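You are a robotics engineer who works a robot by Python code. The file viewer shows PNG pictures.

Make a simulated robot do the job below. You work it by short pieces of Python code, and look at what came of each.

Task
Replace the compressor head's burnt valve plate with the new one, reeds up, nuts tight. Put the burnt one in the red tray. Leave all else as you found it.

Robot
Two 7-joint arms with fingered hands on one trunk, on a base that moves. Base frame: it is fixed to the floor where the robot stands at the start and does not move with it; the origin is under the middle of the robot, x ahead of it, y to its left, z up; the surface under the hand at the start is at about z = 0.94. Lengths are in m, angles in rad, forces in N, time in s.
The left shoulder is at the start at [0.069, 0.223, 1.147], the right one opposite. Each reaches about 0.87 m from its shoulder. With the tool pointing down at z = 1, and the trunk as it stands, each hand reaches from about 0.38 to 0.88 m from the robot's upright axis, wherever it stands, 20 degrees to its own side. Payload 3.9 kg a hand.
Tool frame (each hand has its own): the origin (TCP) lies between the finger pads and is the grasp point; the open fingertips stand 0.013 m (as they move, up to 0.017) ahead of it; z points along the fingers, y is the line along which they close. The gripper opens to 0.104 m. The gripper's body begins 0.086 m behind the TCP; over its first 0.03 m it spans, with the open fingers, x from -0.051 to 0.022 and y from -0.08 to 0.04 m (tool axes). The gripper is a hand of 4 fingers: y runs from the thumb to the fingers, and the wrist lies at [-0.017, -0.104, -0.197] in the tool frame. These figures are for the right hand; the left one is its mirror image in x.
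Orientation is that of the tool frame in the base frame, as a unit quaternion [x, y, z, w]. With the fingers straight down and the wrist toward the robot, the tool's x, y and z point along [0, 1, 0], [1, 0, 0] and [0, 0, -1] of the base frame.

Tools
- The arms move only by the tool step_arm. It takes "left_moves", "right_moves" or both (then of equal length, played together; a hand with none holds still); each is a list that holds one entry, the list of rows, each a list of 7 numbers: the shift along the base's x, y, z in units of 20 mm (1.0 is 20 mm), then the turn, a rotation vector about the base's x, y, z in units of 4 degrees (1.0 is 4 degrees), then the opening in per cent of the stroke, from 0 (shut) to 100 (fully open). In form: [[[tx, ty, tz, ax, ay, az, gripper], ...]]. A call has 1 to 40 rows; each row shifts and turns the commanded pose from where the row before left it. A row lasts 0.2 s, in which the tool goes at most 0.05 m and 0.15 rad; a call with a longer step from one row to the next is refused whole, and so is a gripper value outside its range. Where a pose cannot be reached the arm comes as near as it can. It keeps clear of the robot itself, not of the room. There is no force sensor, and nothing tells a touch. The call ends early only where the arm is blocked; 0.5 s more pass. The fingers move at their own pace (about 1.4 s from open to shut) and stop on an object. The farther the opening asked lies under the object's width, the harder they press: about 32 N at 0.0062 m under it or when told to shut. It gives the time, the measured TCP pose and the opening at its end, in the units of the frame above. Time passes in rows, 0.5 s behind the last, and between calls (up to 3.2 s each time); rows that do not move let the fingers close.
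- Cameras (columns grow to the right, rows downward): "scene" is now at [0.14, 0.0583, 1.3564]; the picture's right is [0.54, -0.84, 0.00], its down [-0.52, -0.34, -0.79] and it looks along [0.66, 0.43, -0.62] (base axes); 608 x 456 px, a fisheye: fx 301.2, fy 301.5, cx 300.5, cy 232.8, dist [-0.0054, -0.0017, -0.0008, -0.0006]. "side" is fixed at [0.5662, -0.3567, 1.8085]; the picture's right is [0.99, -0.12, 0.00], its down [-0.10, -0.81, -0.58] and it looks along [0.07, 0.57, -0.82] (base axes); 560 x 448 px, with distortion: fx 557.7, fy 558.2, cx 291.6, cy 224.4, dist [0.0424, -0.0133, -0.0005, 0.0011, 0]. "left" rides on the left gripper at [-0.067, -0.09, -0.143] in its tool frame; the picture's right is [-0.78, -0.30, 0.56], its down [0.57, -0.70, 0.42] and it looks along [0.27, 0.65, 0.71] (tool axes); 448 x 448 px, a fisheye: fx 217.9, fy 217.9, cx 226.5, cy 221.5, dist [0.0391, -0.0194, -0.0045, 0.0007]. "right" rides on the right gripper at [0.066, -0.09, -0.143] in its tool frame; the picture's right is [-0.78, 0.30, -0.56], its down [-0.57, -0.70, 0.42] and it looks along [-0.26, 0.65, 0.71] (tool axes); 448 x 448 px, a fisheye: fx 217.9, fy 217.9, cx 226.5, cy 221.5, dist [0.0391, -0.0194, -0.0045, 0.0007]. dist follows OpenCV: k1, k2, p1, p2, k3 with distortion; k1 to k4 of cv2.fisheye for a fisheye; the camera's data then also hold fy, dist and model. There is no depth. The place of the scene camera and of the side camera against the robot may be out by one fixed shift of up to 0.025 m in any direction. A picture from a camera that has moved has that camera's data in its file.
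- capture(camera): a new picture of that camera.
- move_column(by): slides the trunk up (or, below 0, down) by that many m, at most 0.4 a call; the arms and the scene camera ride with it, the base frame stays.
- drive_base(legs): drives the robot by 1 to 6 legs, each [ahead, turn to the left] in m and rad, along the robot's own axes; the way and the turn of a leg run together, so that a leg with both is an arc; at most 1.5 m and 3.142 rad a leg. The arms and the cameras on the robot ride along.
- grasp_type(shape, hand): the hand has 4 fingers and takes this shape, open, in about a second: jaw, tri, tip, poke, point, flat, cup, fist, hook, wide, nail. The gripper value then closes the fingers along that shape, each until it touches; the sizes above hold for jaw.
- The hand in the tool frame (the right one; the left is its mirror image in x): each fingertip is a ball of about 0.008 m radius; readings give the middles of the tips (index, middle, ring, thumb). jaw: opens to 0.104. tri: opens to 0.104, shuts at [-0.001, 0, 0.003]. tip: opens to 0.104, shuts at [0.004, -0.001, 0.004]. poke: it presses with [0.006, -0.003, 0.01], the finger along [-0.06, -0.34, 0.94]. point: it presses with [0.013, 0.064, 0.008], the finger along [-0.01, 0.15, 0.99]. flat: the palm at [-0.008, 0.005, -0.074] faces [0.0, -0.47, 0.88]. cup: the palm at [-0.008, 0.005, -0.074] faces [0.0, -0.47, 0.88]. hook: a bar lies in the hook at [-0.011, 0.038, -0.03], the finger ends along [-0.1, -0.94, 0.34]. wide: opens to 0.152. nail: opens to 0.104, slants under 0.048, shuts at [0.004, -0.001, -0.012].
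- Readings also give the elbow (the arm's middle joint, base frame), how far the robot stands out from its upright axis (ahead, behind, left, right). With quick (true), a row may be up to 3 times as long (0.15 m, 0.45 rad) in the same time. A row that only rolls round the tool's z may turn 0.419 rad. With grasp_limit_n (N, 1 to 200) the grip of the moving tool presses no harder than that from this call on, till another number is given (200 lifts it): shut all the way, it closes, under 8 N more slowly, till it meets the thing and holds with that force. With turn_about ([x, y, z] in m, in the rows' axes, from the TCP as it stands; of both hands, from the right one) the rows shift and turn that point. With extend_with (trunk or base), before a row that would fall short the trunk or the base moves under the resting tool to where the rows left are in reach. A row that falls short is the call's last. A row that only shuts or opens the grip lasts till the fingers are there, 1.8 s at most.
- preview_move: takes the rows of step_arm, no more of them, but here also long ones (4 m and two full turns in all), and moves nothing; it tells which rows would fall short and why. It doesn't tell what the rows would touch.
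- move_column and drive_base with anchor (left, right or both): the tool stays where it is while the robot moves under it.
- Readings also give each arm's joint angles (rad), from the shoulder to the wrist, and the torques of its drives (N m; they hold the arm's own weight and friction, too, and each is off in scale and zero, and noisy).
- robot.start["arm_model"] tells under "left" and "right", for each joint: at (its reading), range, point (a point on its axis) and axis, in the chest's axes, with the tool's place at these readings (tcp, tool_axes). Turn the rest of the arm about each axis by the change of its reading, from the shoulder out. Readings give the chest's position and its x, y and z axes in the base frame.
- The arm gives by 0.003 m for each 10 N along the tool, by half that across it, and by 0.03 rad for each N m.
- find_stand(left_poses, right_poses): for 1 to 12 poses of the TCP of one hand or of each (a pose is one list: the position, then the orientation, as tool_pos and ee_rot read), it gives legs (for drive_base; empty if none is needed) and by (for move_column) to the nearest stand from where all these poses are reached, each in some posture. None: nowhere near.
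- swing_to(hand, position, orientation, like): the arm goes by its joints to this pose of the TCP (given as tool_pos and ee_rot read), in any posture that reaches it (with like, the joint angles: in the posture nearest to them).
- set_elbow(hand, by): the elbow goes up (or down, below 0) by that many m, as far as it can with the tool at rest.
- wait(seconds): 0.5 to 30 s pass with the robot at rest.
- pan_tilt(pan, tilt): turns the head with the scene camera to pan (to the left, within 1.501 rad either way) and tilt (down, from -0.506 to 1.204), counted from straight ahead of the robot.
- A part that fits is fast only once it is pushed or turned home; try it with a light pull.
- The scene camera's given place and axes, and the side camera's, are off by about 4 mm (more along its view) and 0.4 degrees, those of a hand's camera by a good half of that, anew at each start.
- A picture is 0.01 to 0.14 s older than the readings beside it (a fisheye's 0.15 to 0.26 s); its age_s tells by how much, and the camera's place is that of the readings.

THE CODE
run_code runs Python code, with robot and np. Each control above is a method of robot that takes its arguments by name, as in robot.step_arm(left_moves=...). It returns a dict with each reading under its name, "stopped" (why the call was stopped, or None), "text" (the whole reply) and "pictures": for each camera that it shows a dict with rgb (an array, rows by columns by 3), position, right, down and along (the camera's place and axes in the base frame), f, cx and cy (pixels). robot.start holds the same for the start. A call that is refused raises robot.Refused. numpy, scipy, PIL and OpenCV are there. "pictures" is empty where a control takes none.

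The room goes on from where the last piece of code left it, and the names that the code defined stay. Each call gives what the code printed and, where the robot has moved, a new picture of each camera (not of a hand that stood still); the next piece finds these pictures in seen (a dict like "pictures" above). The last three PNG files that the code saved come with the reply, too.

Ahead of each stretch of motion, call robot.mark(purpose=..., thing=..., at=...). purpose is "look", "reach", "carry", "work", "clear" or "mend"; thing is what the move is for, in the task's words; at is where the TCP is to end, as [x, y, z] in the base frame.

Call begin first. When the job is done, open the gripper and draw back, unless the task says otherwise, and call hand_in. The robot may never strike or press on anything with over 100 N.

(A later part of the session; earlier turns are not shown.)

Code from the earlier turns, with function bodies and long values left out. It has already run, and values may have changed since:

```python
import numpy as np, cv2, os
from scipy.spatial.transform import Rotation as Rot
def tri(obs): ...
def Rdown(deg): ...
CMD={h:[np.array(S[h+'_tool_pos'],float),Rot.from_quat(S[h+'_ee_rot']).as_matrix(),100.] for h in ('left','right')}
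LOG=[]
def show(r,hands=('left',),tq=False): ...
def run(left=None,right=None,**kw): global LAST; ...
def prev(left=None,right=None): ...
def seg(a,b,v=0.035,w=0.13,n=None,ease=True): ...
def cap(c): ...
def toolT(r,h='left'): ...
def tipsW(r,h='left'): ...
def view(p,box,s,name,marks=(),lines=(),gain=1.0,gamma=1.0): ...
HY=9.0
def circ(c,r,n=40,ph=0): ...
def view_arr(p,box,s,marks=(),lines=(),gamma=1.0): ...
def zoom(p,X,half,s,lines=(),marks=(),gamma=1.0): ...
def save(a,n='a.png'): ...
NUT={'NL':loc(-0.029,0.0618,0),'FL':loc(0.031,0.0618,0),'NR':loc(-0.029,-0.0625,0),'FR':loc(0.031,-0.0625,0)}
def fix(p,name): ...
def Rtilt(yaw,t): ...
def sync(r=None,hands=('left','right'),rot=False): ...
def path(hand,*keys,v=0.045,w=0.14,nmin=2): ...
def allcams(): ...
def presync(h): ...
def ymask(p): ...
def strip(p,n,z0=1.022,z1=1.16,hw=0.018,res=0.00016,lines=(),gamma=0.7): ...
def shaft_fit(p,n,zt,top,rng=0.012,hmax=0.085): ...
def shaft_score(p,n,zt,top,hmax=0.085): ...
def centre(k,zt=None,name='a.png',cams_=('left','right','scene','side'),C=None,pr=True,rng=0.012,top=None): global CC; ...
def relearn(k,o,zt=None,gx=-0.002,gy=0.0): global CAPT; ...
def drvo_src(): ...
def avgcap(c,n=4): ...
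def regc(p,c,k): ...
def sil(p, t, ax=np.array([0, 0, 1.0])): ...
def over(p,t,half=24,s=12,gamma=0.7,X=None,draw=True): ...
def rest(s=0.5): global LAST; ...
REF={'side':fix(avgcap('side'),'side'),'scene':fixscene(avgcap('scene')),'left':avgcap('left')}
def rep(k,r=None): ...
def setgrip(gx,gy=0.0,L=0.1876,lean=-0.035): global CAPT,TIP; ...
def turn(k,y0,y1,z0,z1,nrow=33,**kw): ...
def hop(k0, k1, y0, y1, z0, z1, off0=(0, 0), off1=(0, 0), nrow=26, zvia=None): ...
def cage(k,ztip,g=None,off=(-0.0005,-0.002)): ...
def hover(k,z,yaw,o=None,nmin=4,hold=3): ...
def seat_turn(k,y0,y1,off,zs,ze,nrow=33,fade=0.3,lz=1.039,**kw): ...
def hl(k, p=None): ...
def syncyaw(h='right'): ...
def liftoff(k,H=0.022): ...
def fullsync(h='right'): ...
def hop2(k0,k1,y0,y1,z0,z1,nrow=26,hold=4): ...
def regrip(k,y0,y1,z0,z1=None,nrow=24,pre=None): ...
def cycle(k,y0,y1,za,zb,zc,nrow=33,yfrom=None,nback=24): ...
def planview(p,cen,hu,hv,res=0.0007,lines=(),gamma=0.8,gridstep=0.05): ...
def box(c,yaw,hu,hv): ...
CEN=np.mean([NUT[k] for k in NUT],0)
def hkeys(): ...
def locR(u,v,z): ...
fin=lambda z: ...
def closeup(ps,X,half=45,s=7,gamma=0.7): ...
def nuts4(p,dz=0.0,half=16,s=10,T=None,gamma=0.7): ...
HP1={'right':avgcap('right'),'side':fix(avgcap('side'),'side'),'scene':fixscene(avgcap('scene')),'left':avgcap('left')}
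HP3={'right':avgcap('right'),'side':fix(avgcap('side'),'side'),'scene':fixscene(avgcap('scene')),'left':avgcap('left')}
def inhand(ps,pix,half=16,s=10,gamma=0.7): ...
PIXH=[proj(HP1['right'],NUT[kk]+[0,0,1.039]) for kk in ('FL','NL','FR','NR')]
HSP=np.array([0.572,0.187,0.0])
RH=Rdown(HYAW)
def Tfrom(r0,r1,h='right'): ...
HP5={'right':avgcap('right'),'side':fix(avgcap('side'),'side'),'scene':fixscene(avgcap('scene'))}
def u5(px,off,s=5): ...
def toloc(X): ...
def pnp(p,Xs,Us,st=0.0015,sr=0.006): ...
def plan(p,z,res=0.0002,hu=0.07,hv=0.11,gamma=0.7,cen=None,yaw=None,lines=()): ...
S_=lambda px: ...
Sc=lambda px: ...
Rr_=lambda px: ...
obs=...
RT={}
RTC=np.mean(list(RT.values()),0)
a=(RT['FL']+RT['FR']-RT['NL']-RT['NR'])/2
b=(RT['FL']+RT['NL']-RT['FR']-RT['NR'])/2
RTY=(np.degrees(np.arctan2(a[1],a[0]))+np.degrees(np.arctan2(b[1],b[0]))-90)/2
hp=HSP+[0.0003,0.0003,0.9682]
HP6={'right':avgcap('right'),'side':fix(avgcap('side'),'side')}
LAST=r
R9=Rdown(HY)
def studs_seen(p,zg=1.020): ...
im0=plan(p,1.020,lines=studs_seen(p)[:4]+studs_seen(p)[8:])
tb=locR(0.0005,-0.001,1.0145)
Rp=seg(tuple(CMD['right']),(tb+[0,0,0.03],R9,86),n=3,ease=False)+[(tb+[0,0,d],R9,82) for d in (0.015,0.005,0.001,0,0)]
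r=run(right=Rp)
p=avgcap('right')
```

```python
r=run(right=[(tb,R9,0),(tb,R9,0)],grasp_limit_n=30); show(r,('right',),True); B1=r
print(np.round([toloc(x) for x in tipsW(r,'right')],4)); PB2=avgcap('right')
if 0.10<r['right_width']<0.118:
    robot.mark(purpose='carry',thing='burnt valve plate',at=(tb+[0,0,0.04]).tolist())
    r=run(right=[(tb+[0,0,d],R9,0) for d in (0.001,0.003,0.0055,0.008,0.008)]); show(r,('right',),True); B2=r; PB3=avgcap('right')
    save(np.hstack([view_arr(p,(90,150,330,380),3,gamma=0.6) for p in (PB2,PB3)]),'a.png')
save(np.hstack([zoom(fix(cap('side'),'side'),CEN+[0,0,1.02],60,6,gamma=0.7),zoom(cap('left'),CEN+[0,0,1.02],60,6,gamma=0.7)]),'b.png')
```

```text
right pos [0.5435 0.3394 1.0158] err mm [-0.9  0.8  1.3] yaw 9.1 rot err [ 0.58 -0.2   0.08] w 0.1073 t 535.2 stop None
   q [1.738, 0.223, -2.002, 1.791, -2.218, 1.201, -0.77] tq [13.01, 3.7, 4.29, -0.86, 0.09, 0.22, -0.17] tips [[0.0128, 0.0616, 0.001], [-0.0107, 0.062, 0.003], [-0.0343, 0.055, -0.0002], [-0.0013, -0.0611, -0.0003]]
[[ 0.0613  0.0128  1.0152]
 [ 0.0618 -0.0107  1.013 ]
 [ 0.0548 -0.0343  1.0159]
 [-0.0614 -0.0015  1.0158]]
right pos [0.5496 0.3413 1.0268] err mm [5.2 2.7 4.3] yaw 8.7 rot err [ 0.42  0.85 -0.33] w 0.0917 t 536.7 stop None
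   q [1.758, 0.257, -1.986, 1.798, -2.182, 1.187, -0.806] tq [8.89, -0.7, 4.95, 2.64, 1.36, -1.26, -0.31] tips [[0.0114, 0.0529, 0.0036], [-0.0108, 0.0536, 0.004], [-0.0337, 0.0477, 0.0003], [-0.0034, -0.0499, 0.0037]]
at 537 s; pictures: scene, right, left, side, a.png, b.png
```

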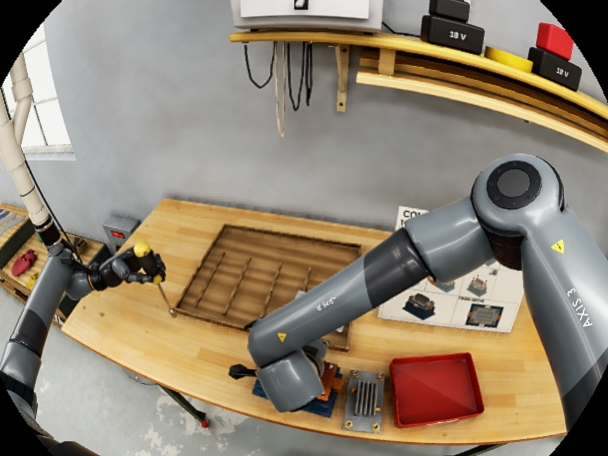

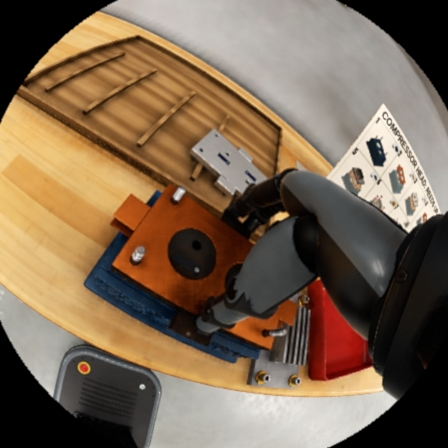

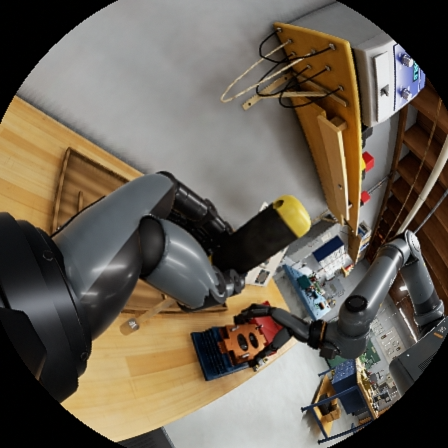

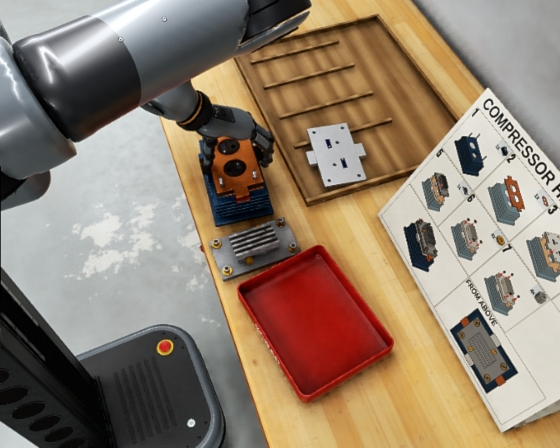

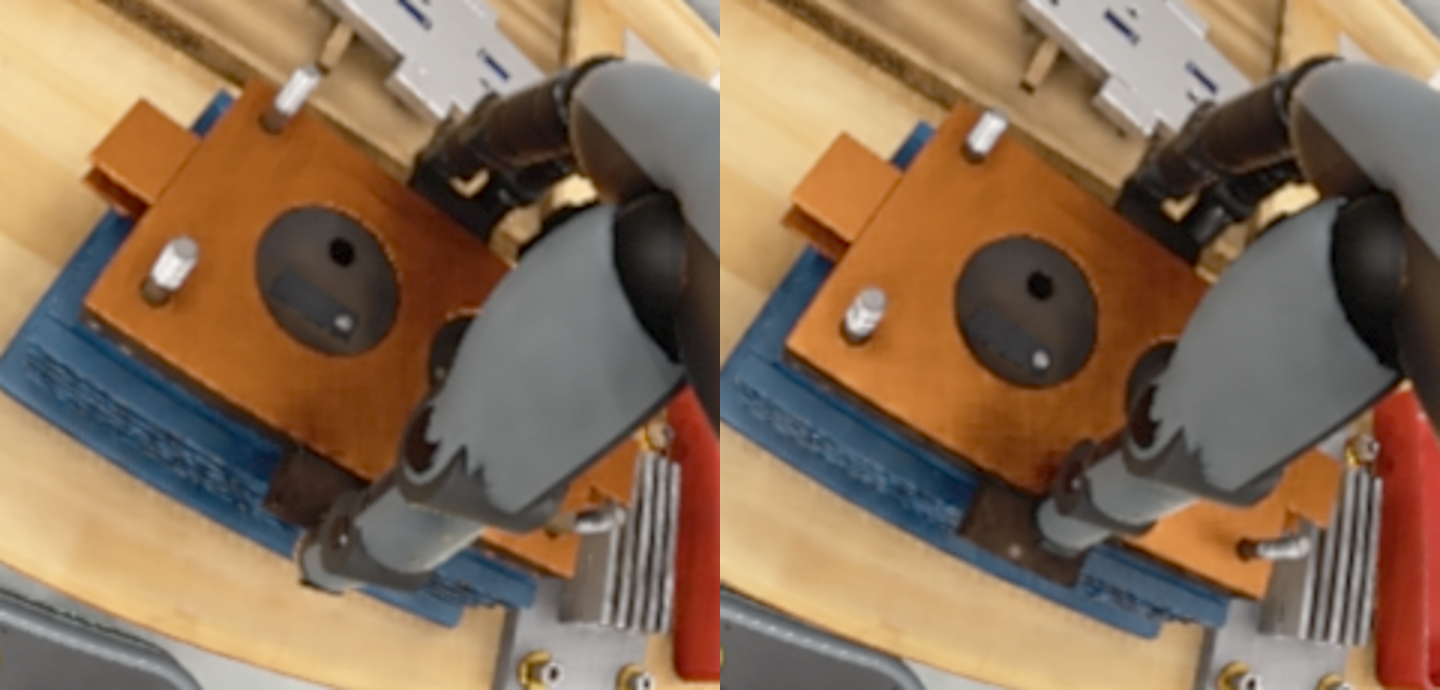

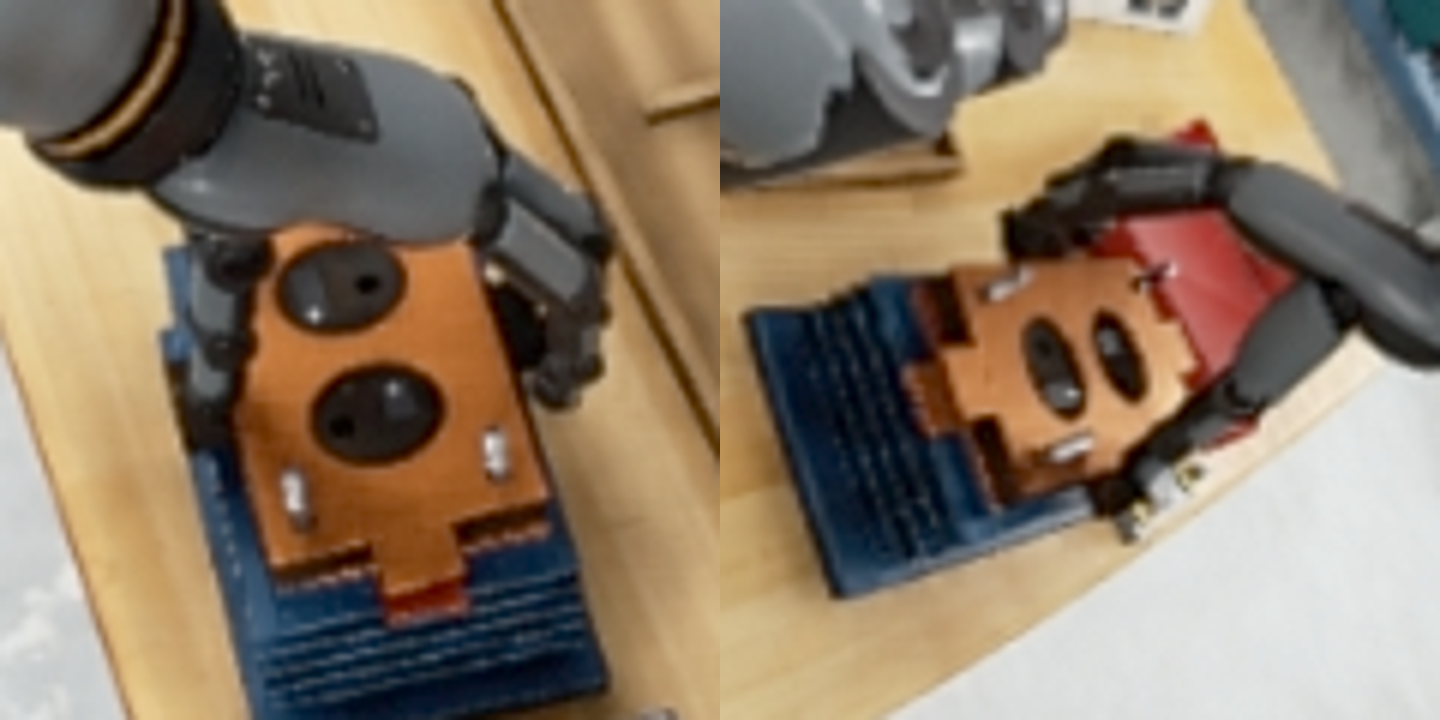

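```python
robot.mark(purpose='mend',thing='burnt valve plate',at=locR(0,-0.001,1.0105).tolist())
presync('right'); p,R,g=CMD['right']
r=run(right=[(p,R,68),(p,R,82)]); show(r,('left','right'),True)
PB4=avgcap('right'); save(plan(PB4,1.020,lines=studs_seen(PB4)[:4]+studs_seen(PB4)[8:]),'a.png')
save(np.hstack([zoom(fix(cap('side'),'side'),CEN+[0,0,1.02],60,6,gamma=0.7),zoom(cap('left'),CEN+[0,0,1.02],60,6,gamma=0.7)]),'b.png')
save(np.hstack([view_arr(q_,(110,180,330,350),3,gamma=0.7) for q_ in (HP1['left'],cap('left'))]),'c.png')
```

```text
STOPPED stopped in row 1 (right hand): the arm was blocked; the commanded pose is now the measured one clock: 538.1
left_tool_pos: [0.5196, 0.6598, 1.1905]
left_ee_rot: [0.478, 0.52, -0.477, 0.523]
left_width: 0.0095
left_shape: jaw
left_fingertips: [[-0.008, 0.0096, 0.0026], [0.0107, 0.0063, 0.0017], [0.0295, 0.0098, -0.0002], [0.0, -0.0042, -0.0012]]
left_joint angles: [-0.019, 0.922, 0.178, 1.34, 2.482, -1.443, -0.019]
left_joint torques: [8.16, 14.52, 7.78, 5.27, 1.31, -0.05, -0.35]
left_elbow: [0.1303, 0.6313, 1.2575]
right_tool_pos: [0.5462, 0.3407, 1.0253]
right_ee_rot: [0.651, 0.759, -0.001, -0.005]
right_width: 0.0978
right_shape: wide
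right_fingertips: [[0.0117, 0.0588, 0.0035], [-0.0109, 0.0582, 0.0038], [-0.0344, 0.052, 0.0004], [-0.0033, -0.0551, 0.0027]]
right_joint angles: [1.759, 0.253, -1.986, 1.803, -2.185, 1.192, -0.799]
right_joint torques: [13.46, 3.41, 5.23, -0.32, 0.29, 0.13, 0.04]
right_elbow: [0.5858, 0.1265, 1.4809]
right joints allow a turn about the tool's z of: [4.712, -2.967]
trunk travel left (down, up): [-0.883, 0.057]
robot x, y, heading: [0.1804, 0.1688, 0.306]
stands out: [0.532, 0.243, 0.626, 0.289]
chest position: [0.1822, 0.1705, 1.4298]
chest axes: [[0.9526, 0.3043, -0.0006], [-0.3043, 0.9526, 0.0], [0.0005, 0.0002, 1.0]]
head pan, tilt: [0.15, 0.723]
stopped in row 1 (right hand): the arm was blocked; the commanded pose is now the measured one
left pos [0.5196 0.6598 1.1905] err mm [-0.4 -0.2  0.5] yaw 5.0 rot err [-0.1  -0.23  0.04] w 0.0095 t 538.1 stop stopped in row 1 (right hand): the arm was blocked; the commanded pose is now the measured one
   q [-0.019, 0.922, 0.178, 1.34, 2.482, -1.443, -0.019] tq [8.16, 14.52, 7.78, 5.27, 1.31, -0.05, -0.35] tips [[-0.008, 0.0096, 0.0026], [0.0107, 0.0063, 0.0017], [0.0295, 0.0098, -0.0002], [0.0, -0.0042, -0.0012]]
right pos [0.5462 0.3407 1.0253] err mm [-1.3  0.5  0.3] yaw 8.8 rot err [ 0.28  0.51 -0.24] w 0.0978 t 538.1 stop stopped in row 1 (right hand): the arm was blocked; the commanded pose is now the measured one
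   q [1.759, 0.253, -1.986, 1.803, -2.185, 1.192, -0.799] tq [13.46, 3.41, 5.23, -0.32, 0.29, 0.13, 0.04] tips [[0.0117, 0.0588, 0.0035], [-0.0109, 0.0582, 0.0038], [-0.0344, 0.052, 0.0004], [-0.0033, -0.0551, 0.0027]]
at 538 s; pictures: scene, right, left, side, a.png, b.png, c.png
```

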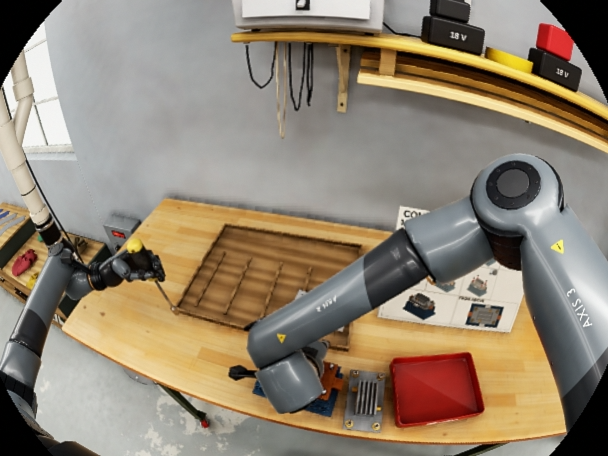

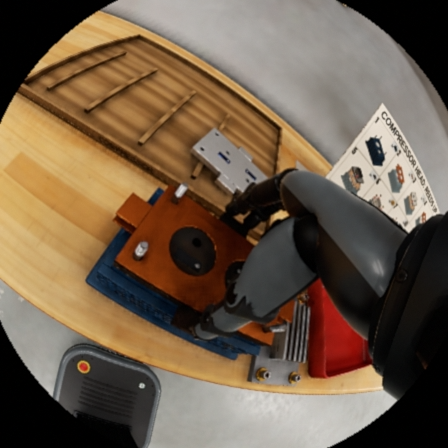

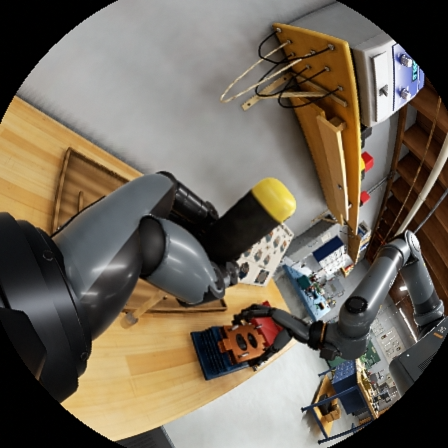

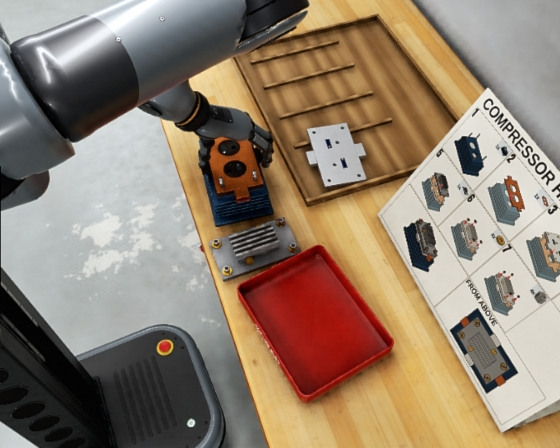

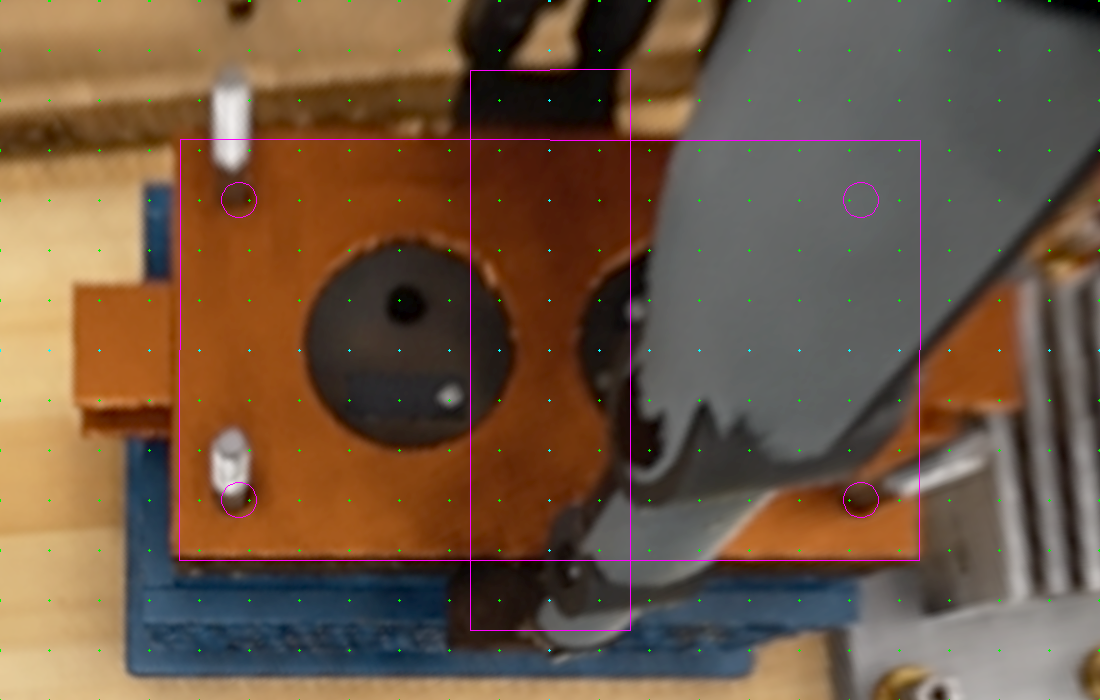

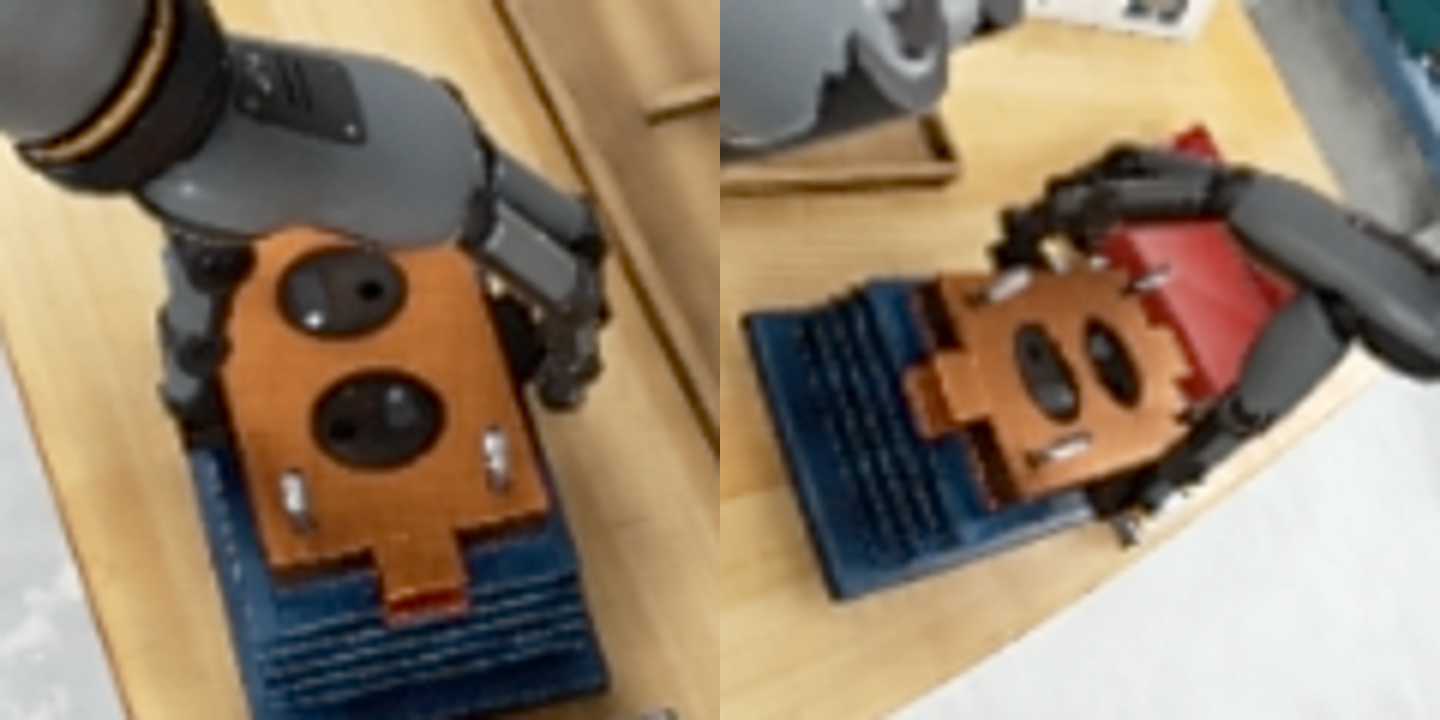

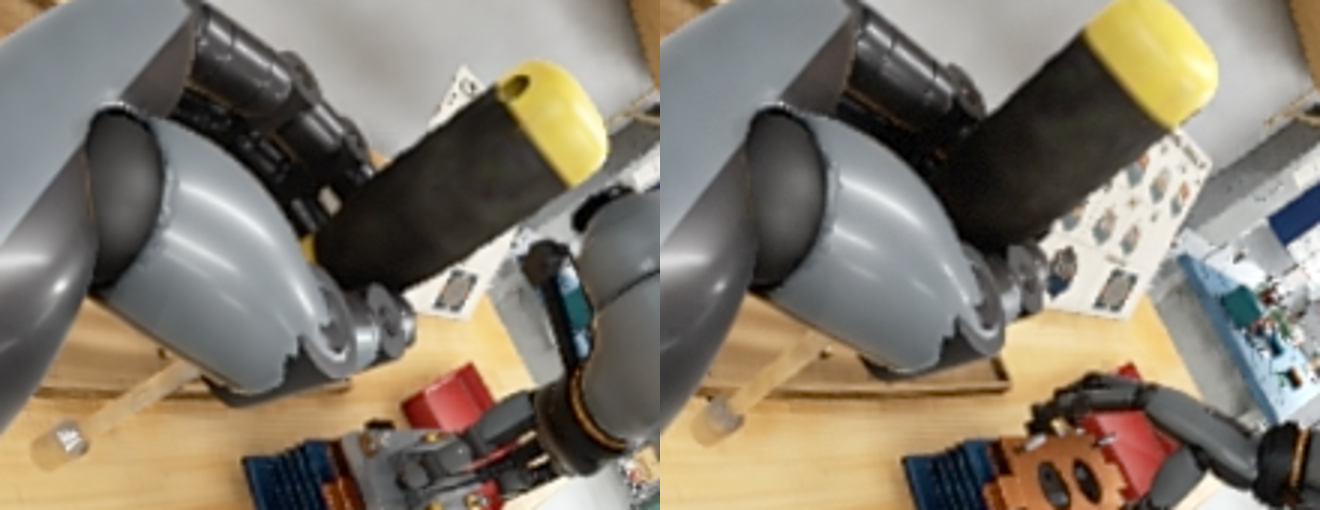

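```python
for r_ in LOG[-14:]: print(r_['clock'],r_['left_width'],np.round(np.array(r_['left_fingertips'])[:,1:]*1e3,1).tolist())
C=allcams(); print({c:C[c]['age_s'] for c in C})
view(C['scene'],(90,215,210,335),8,'a.png',gamma=0.7)
view(C['left'],(100,150,320,350),5,'b.png',gamma=0.55)
```

```text
505.4 0.0196 [[17.6, 3.7], [17.0, 3.7], [15.2, -0.2], [-20.5, 2.4]]
511.7 0.0196 [[17.6, 3.7], [17.0, 3.7], [15.2, -0.2], [-20.5, 2.4]]
513.3 0.0194 [[17.6, 3.7], [17.0, 3.7], [15.2, -0.2], [-20.5, 2.4]]
515.2 0.0194 [[17.6, 3.7], [17.0, 3.7], [15.2, -0.2], [-20.5, 2.4]]
517.0 0.0186 [[17.1, 4.7], [14.6, 3.8], [13.5, -0.1], [-18.4, 2.3]]
518.9 0.0182 [[17.1, 2.6], [14.6, 3.8], [13.5, -0.1], [-16.6, 2.0]]
524.3 0.0182 [[17.1, 2.6], [14.6, 3.8], [13.5, -0.1], [-16.6, 2.0]]
526.6 0.0172 [[17.1, 2.6], [14.6, 3.8], [13.5, -0.1], [-18.3, 1.5]]
528.5 0.0172 [[17.1, 2.6], [14.6, 3.8], [13.5, -0.1], [-18.3, 1.5]]
530.8 0.0172 [[17.1, 2.6], [14.6, 3.8], [13.5, -0.1], [-18.3, 1.5]]
533.7 0.0171 [[17.1, 2.6], [14.6, 3.8], [13.5, -0.1], [-16.7, 1.1]]
535.2 0.0164 [[15.6, 2.6], [14.0, 3.2], [12.8, -0.7], [-15.0, 2.3]]
536.7 0.0127 [[15.5, 4.3], [13.1, 3.8], [12.7, -0.7], [-14.1, 2.7]]
538.1 0.0095 [[9.6, 2.6], [6.3, 1.7], [9.8, -0.2], [-4.2, -1.2]]
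{'left': 0.167, 'right': 0.214, 'scene': 0.18, 'side': 0.11}
at 538 s; pictures: a.png, b.png
```

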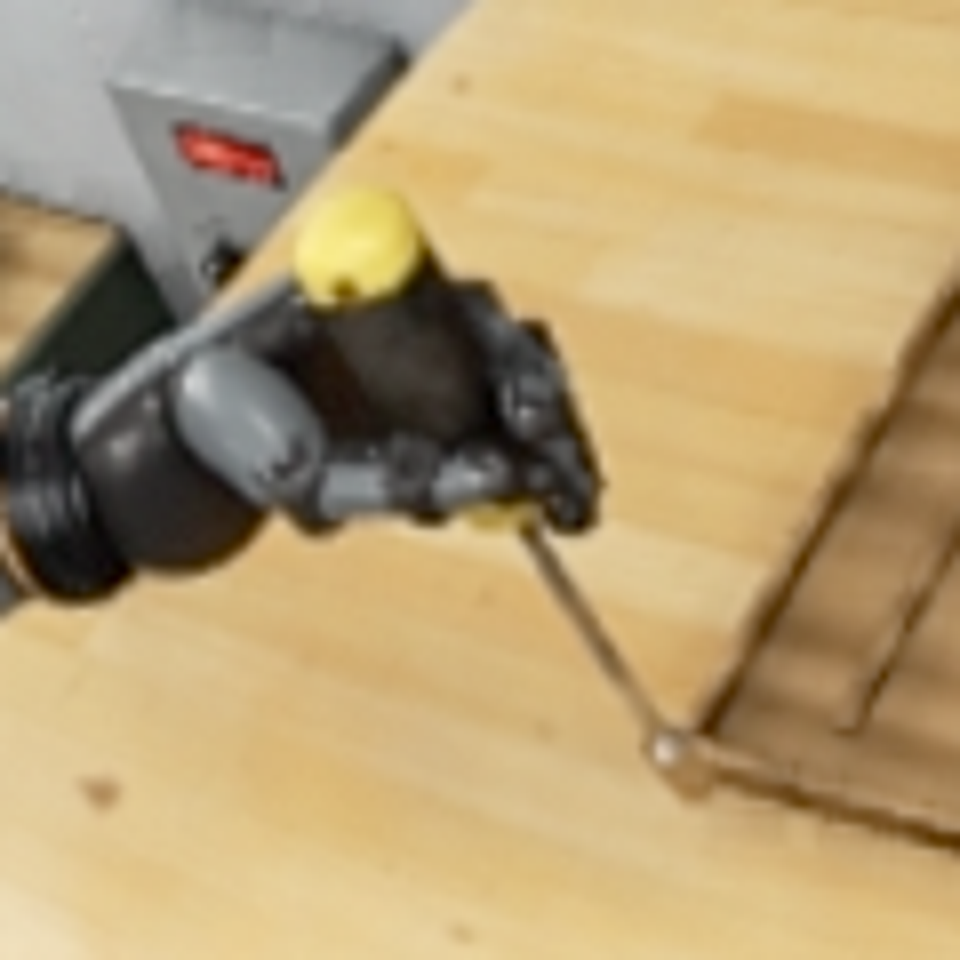

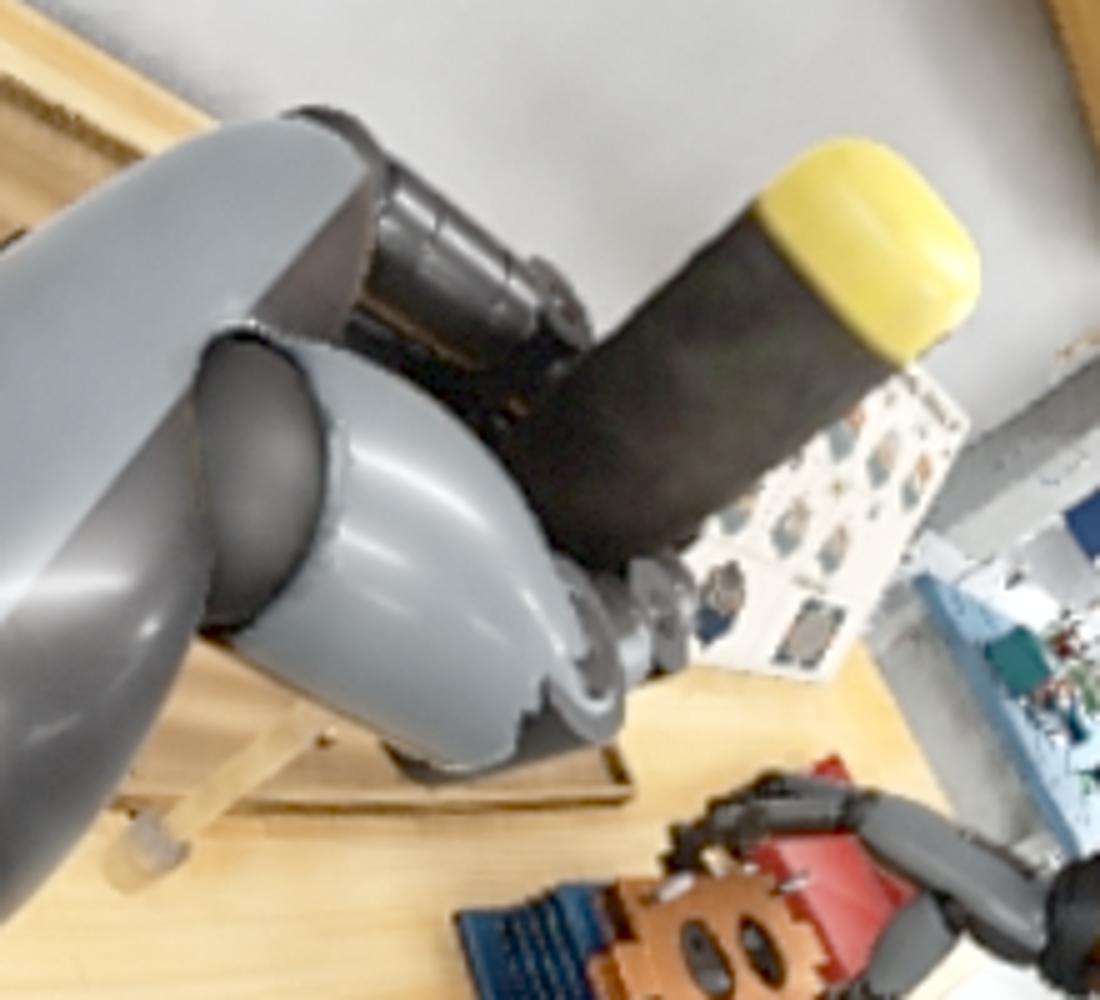

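```python
rr=robot.capture(camera='scene'); print(rr['text'][:300])
capX,e1=tri([(C['scene'],u5((357,247),(90,215),8)),(C['left'],u5((872,252),(100,150),5))])
sokX,e2=tri([(C['scene'],u5((670,750),(90,215),8)),(C['left'],u5((160,848),(100,150),5))])
pl,Rl=toolT(LAST,'left'); print(capX,e1,sokX,e2,np.linalg.norm(capX-sokX))
ax=(sokX-capX)/np.linalg.norm(sokX-capX); print('axis',ax,np.degrees(np.arccos(-ax[2])))
a=Rl.T@(capX-pl); b=Rl.T@(sokX-pl); print(a,b)
for x in (-0.008,0,0.011,0.03): print(x,np.round((a+(b-a)*(x-a[0])/(b[0]-a[0]))*1e3,1))
print('tip',capX+ax*0.218)
```

```text
taken
[0.5179 0.6904 1.2521] [array([0.1, 0.3]), array([ 0.2, -0.9])] [0.5226 0.6623 1.0559] [array([-0.2,  0.5]), array([ 0.1, -1.1])] 0.19825463177720487
axis [ 0.0235 -0.1416 -0.9896] 8.252327241363355
[-0.0617  0.0013 -0.0305] [ 0.1346  0.0027 -0.0025]
-0.008 [ -8.    1.6 -22.8]
0 [  0.    1.7 -21.7]
0.011 [ 11.    1.8 -20.1]
0.03 [ 30.    1.9 -17.4]
tip [0.5231 0.6595 1.0364]
at 538 s; pictures: none, as the robot has not moved
```

```python
sync(rot=True); CMD['left'][2]=0; CMD['right'][2]=68
axT=Rl.T@ax; tipT=a+axT*0.218
v=np.cross(ax,[0,0,-1.]); Rup=Rot.from_rotvec(v/np.linalg.norm(v)*np.arcsin(np.linalg.norm(v))).as_matrix()@Rl
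tgt=np.array([0.520,0.675,0.9405])-Rup@tipT; print(tgt,tipT)
Lp=seg(tuple(CMD['left']),(tgt+[0,0,0.004],Rup,0),n=6)+[(tgt,Rup,0)]*2
p,R,g=CMD['right']; Rp=[(p+[-0.0005*i,-0.0003*i,0.0005],R,82) for i in range(4)]
print(prev(Lp,Rp+[Rp[-1]]*4).split('\n')[0])
robot.mark(purpose='mend',thing='nut driver',at=tgt.tolist())
r=run(left=Lp,right=Rp); show(r,('left','right'),True)
C=allcams()
view(C['scene'],(100,225,220,345),8,'a.png',gamma=0.7)
view(C['left'],(100,150,320,350),4,'b.png',gamma=0.55)
```

```text
[0.5202 0.6535 1.0931] [0.1541 0.0028 0.0003]
every row is in reach
left pos [0.5213 0.6538 1.0945] err mm [1.1 0.3 1.4] yaw 4.8 rot err [ 0.06 -0.06 -0.21] w 0.0087 t 539.9 stop None
   q [0.059, 0.827, 0.089, 1.162, 2.297, -1.468, -0.229] tq [7.69, 14.91, 6.31, 5.56, 0.93, -0.08, -0.29] tips [[-0.008, 0.0096, 0.0026], [0.0106, 0.005, 0.0019], [0.03, 0.0101, -0.0016], [-0.0001, -0.0045, -0.0011]]
right pos [0.545  0.3397 1.027 ] err mm [ 0.3 -0.1  1.2] yaw 8.8 rot err [0. 0. 0.] w 0.1268 t 539.9 stop None
   q [1.759, 0.251, -1.988, 1.808, -2.187, 1.196, -0.794] tq [14.0, 4.41, 5.85, -1.7, 0.07, 0.34, 0.02] tips [[0.013, 0.0683, -0.0043], [-0.0111, 0.0706, -0.0016], [-0.0358, 0.0701, -0.0063], [-0.0009, -0.0706, -0.0039]]
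at 540 s; pictures: scene, right, left, side, a.png, b.png
```

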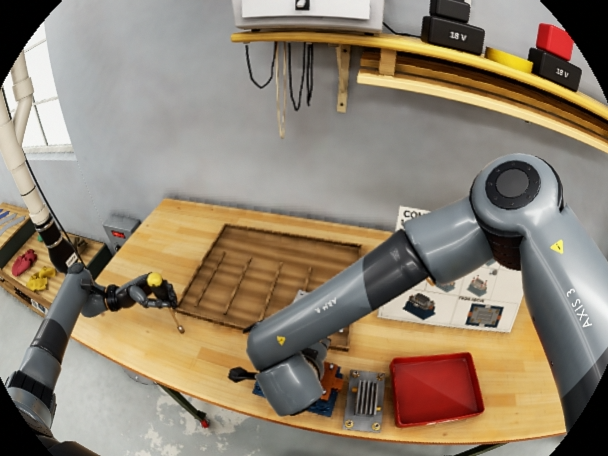

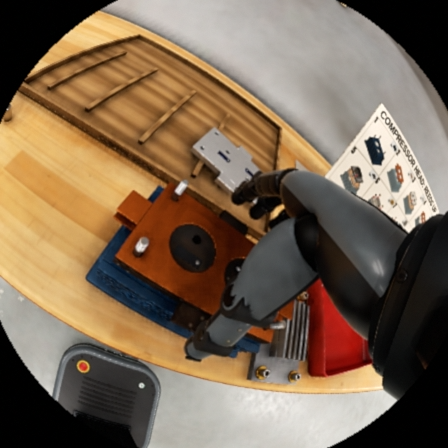

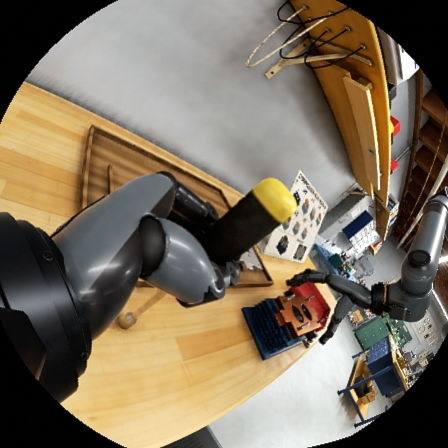

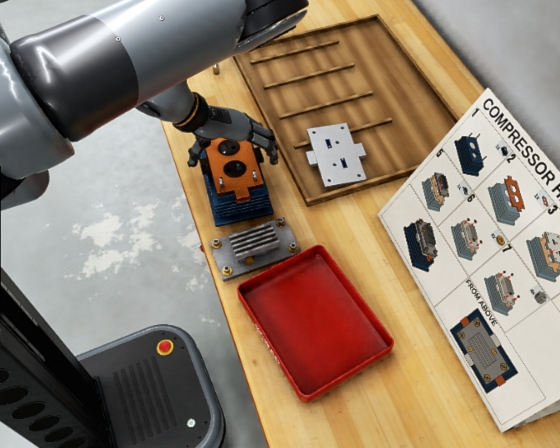

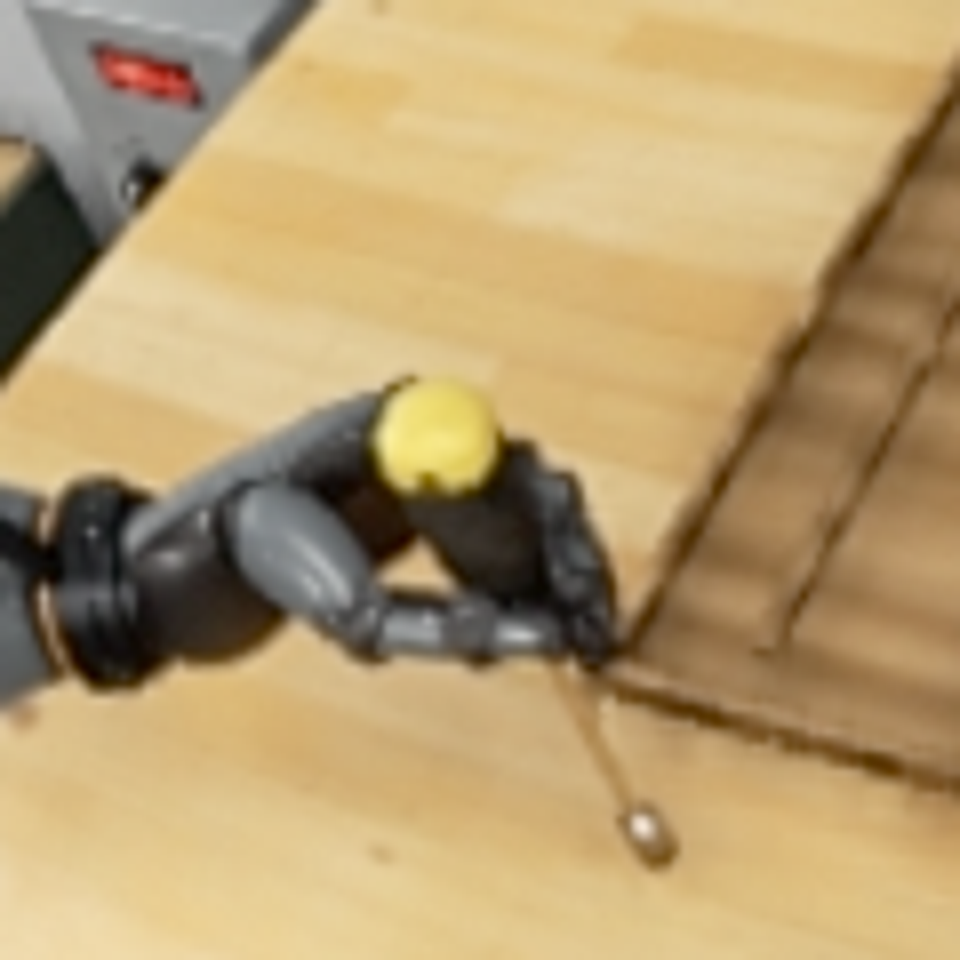

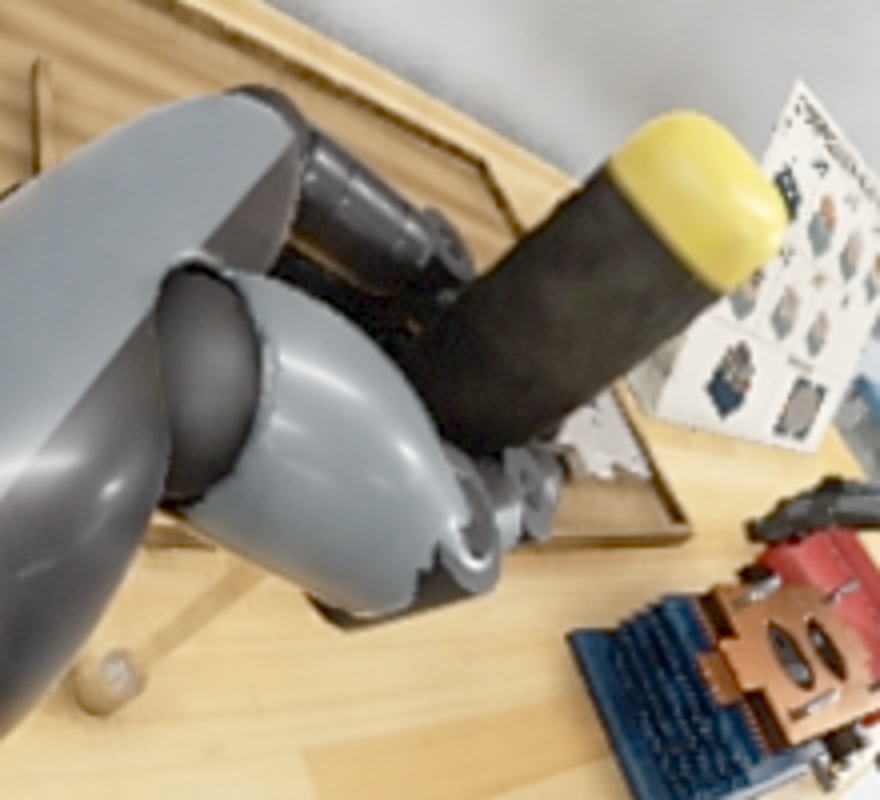

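```python
RP=Rtilt(HY,1.2); tb=locR(0.0003,-0.001,1.009)
robot.mark(purpose='mend',thing='burnt valve plate',at=tb.tolist())
Rp=seg(tuple(CMD['right']),(tb,RP,82),n=4)
r=run(right=Rp+[Rp[-1]]); show(r,('right',),True); print(np.round([toloc(x) for x in tipsW(r,'right')],4))
r=run(right=[(tb,RP,0),(tb,RP,0)]); show(r,('right',),True); B1=r
print(np.round([toloc(x) for x in tipsW(r,'right')],4)); PB2=avgcap('right')
save(np.hstack([zoom(fix(cap('side'),'side'),CEN+[0,0,1.02],60,6,gamma=0.7),zoom(cap('left'),CEN+[0,0,1.02],60,6,gamma=0.7)]),'c.png')
if 0.104<r['right_width']<0.118 and not r['stopped']:
    r=run(right=[(tb+[0,0,d],RP,0) for d in (0.001,0.003,0.005,0.006,0.006)]); show(r,('right',),True); B2=r; PB3=avgcap('right'); print(np.round([toloc(x) for x in tipsW(r,'right')],4))
    save(np.hstack([view_arr(p,(90,150,330,380),3,gamma=0.6) for p in (PB2,PB3)]),'a.png')
save(np.hstack([zoom(fix(cap('side'),'side'),CEN+[0,0,1.02],60,6,gamma=0.7),zoom(cap('left'),CEN+[0,0,1.02],60,6,gamma=0.7)]),'b.png')
```

```text
right pos [0.5441 0.3384 1.0095] err mm [-0.1 -0.2  0.5] yaw 8.8 rot err [ 0.2   0.4  -0.24] w 0.1268 t 541.0 stop None
   q [1.726, 0.204, -2.012, 1.777, -2.232, 1.213, -0.754] tq [14.24, 4.33, 5.46, -1.44, -0.01, 0.44, 0.08] tips [[0.013, 0.0683, -0.0043], [-0.0111, 0.0706, -0.0016], [-0.0358, 0.0701, -0.0063], [-0.0009, -0.0706, -0.0039]]
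[[ 0.0685  0.0115  1.0149]
 [ 0.0707 -0.0126  1.0121]
 [ 0.07   -0.0373  1.0167]
 [-0.0705 -0.0018  1.0124]]
right pos [0.5428 0.3394 1.0101] err mm [-1.4  0.8  1.1] yaw 8.9 rot err [ 0.11  0.48 -0.08] w 0.1119 t 542.3 stop None
   q [1.73, 0.204, -2.011, 1.777, -2.225, 1.213, -0.759] tq [13.29, 3.52, 4.15, -1.28, 0.0, 0.31, -0.19] tips [[0.0137, 0.0648, -0.0002], [-0.0113, 0.0629, 0.0014], [-0.0347, 0.0567, 0.0005], [0.0005, -0.0628, -0.0012]]
[[ 0.0639  0.0136  1.0112]
 [ 0.0619 -0.0113  1.0095]
 [ 0.0557 -0.0347  1.0102]
 [-0.0638  0.0006  1.0105]]
right pos [0.5424 0.3382 1.0142] err mm [-1.8 -0.4 -0.8] yaw 8.9 rot err [ 0.36  0.42 -0.07] w 0.0984 t 543.6 stop None
   q [1.738, 0.213, -2.005, 1.794, -2.225, 1.216, -0.754] tq [16.28, 5.89, 5.06, -2.35, -0.47, 1.32, 0.04] tips [[0.0128, 0.0641, -0.0001], [-0.0108, 0.0644, 0.0029], [-0.0338, 0.0519, 0.0013], [0.0003, -0.0599, 0.0007]]
[[ 0.0626  0.0116  1.0153]
 [ 0.0629 -0.012   1.0122]
 [ 0.0503 -0.0349  1.0134]
 [-0.0614 -0.0007  1.0126]]
at 544 s; pictures: scene, right, left, side, c.png, a.png, b.png
```

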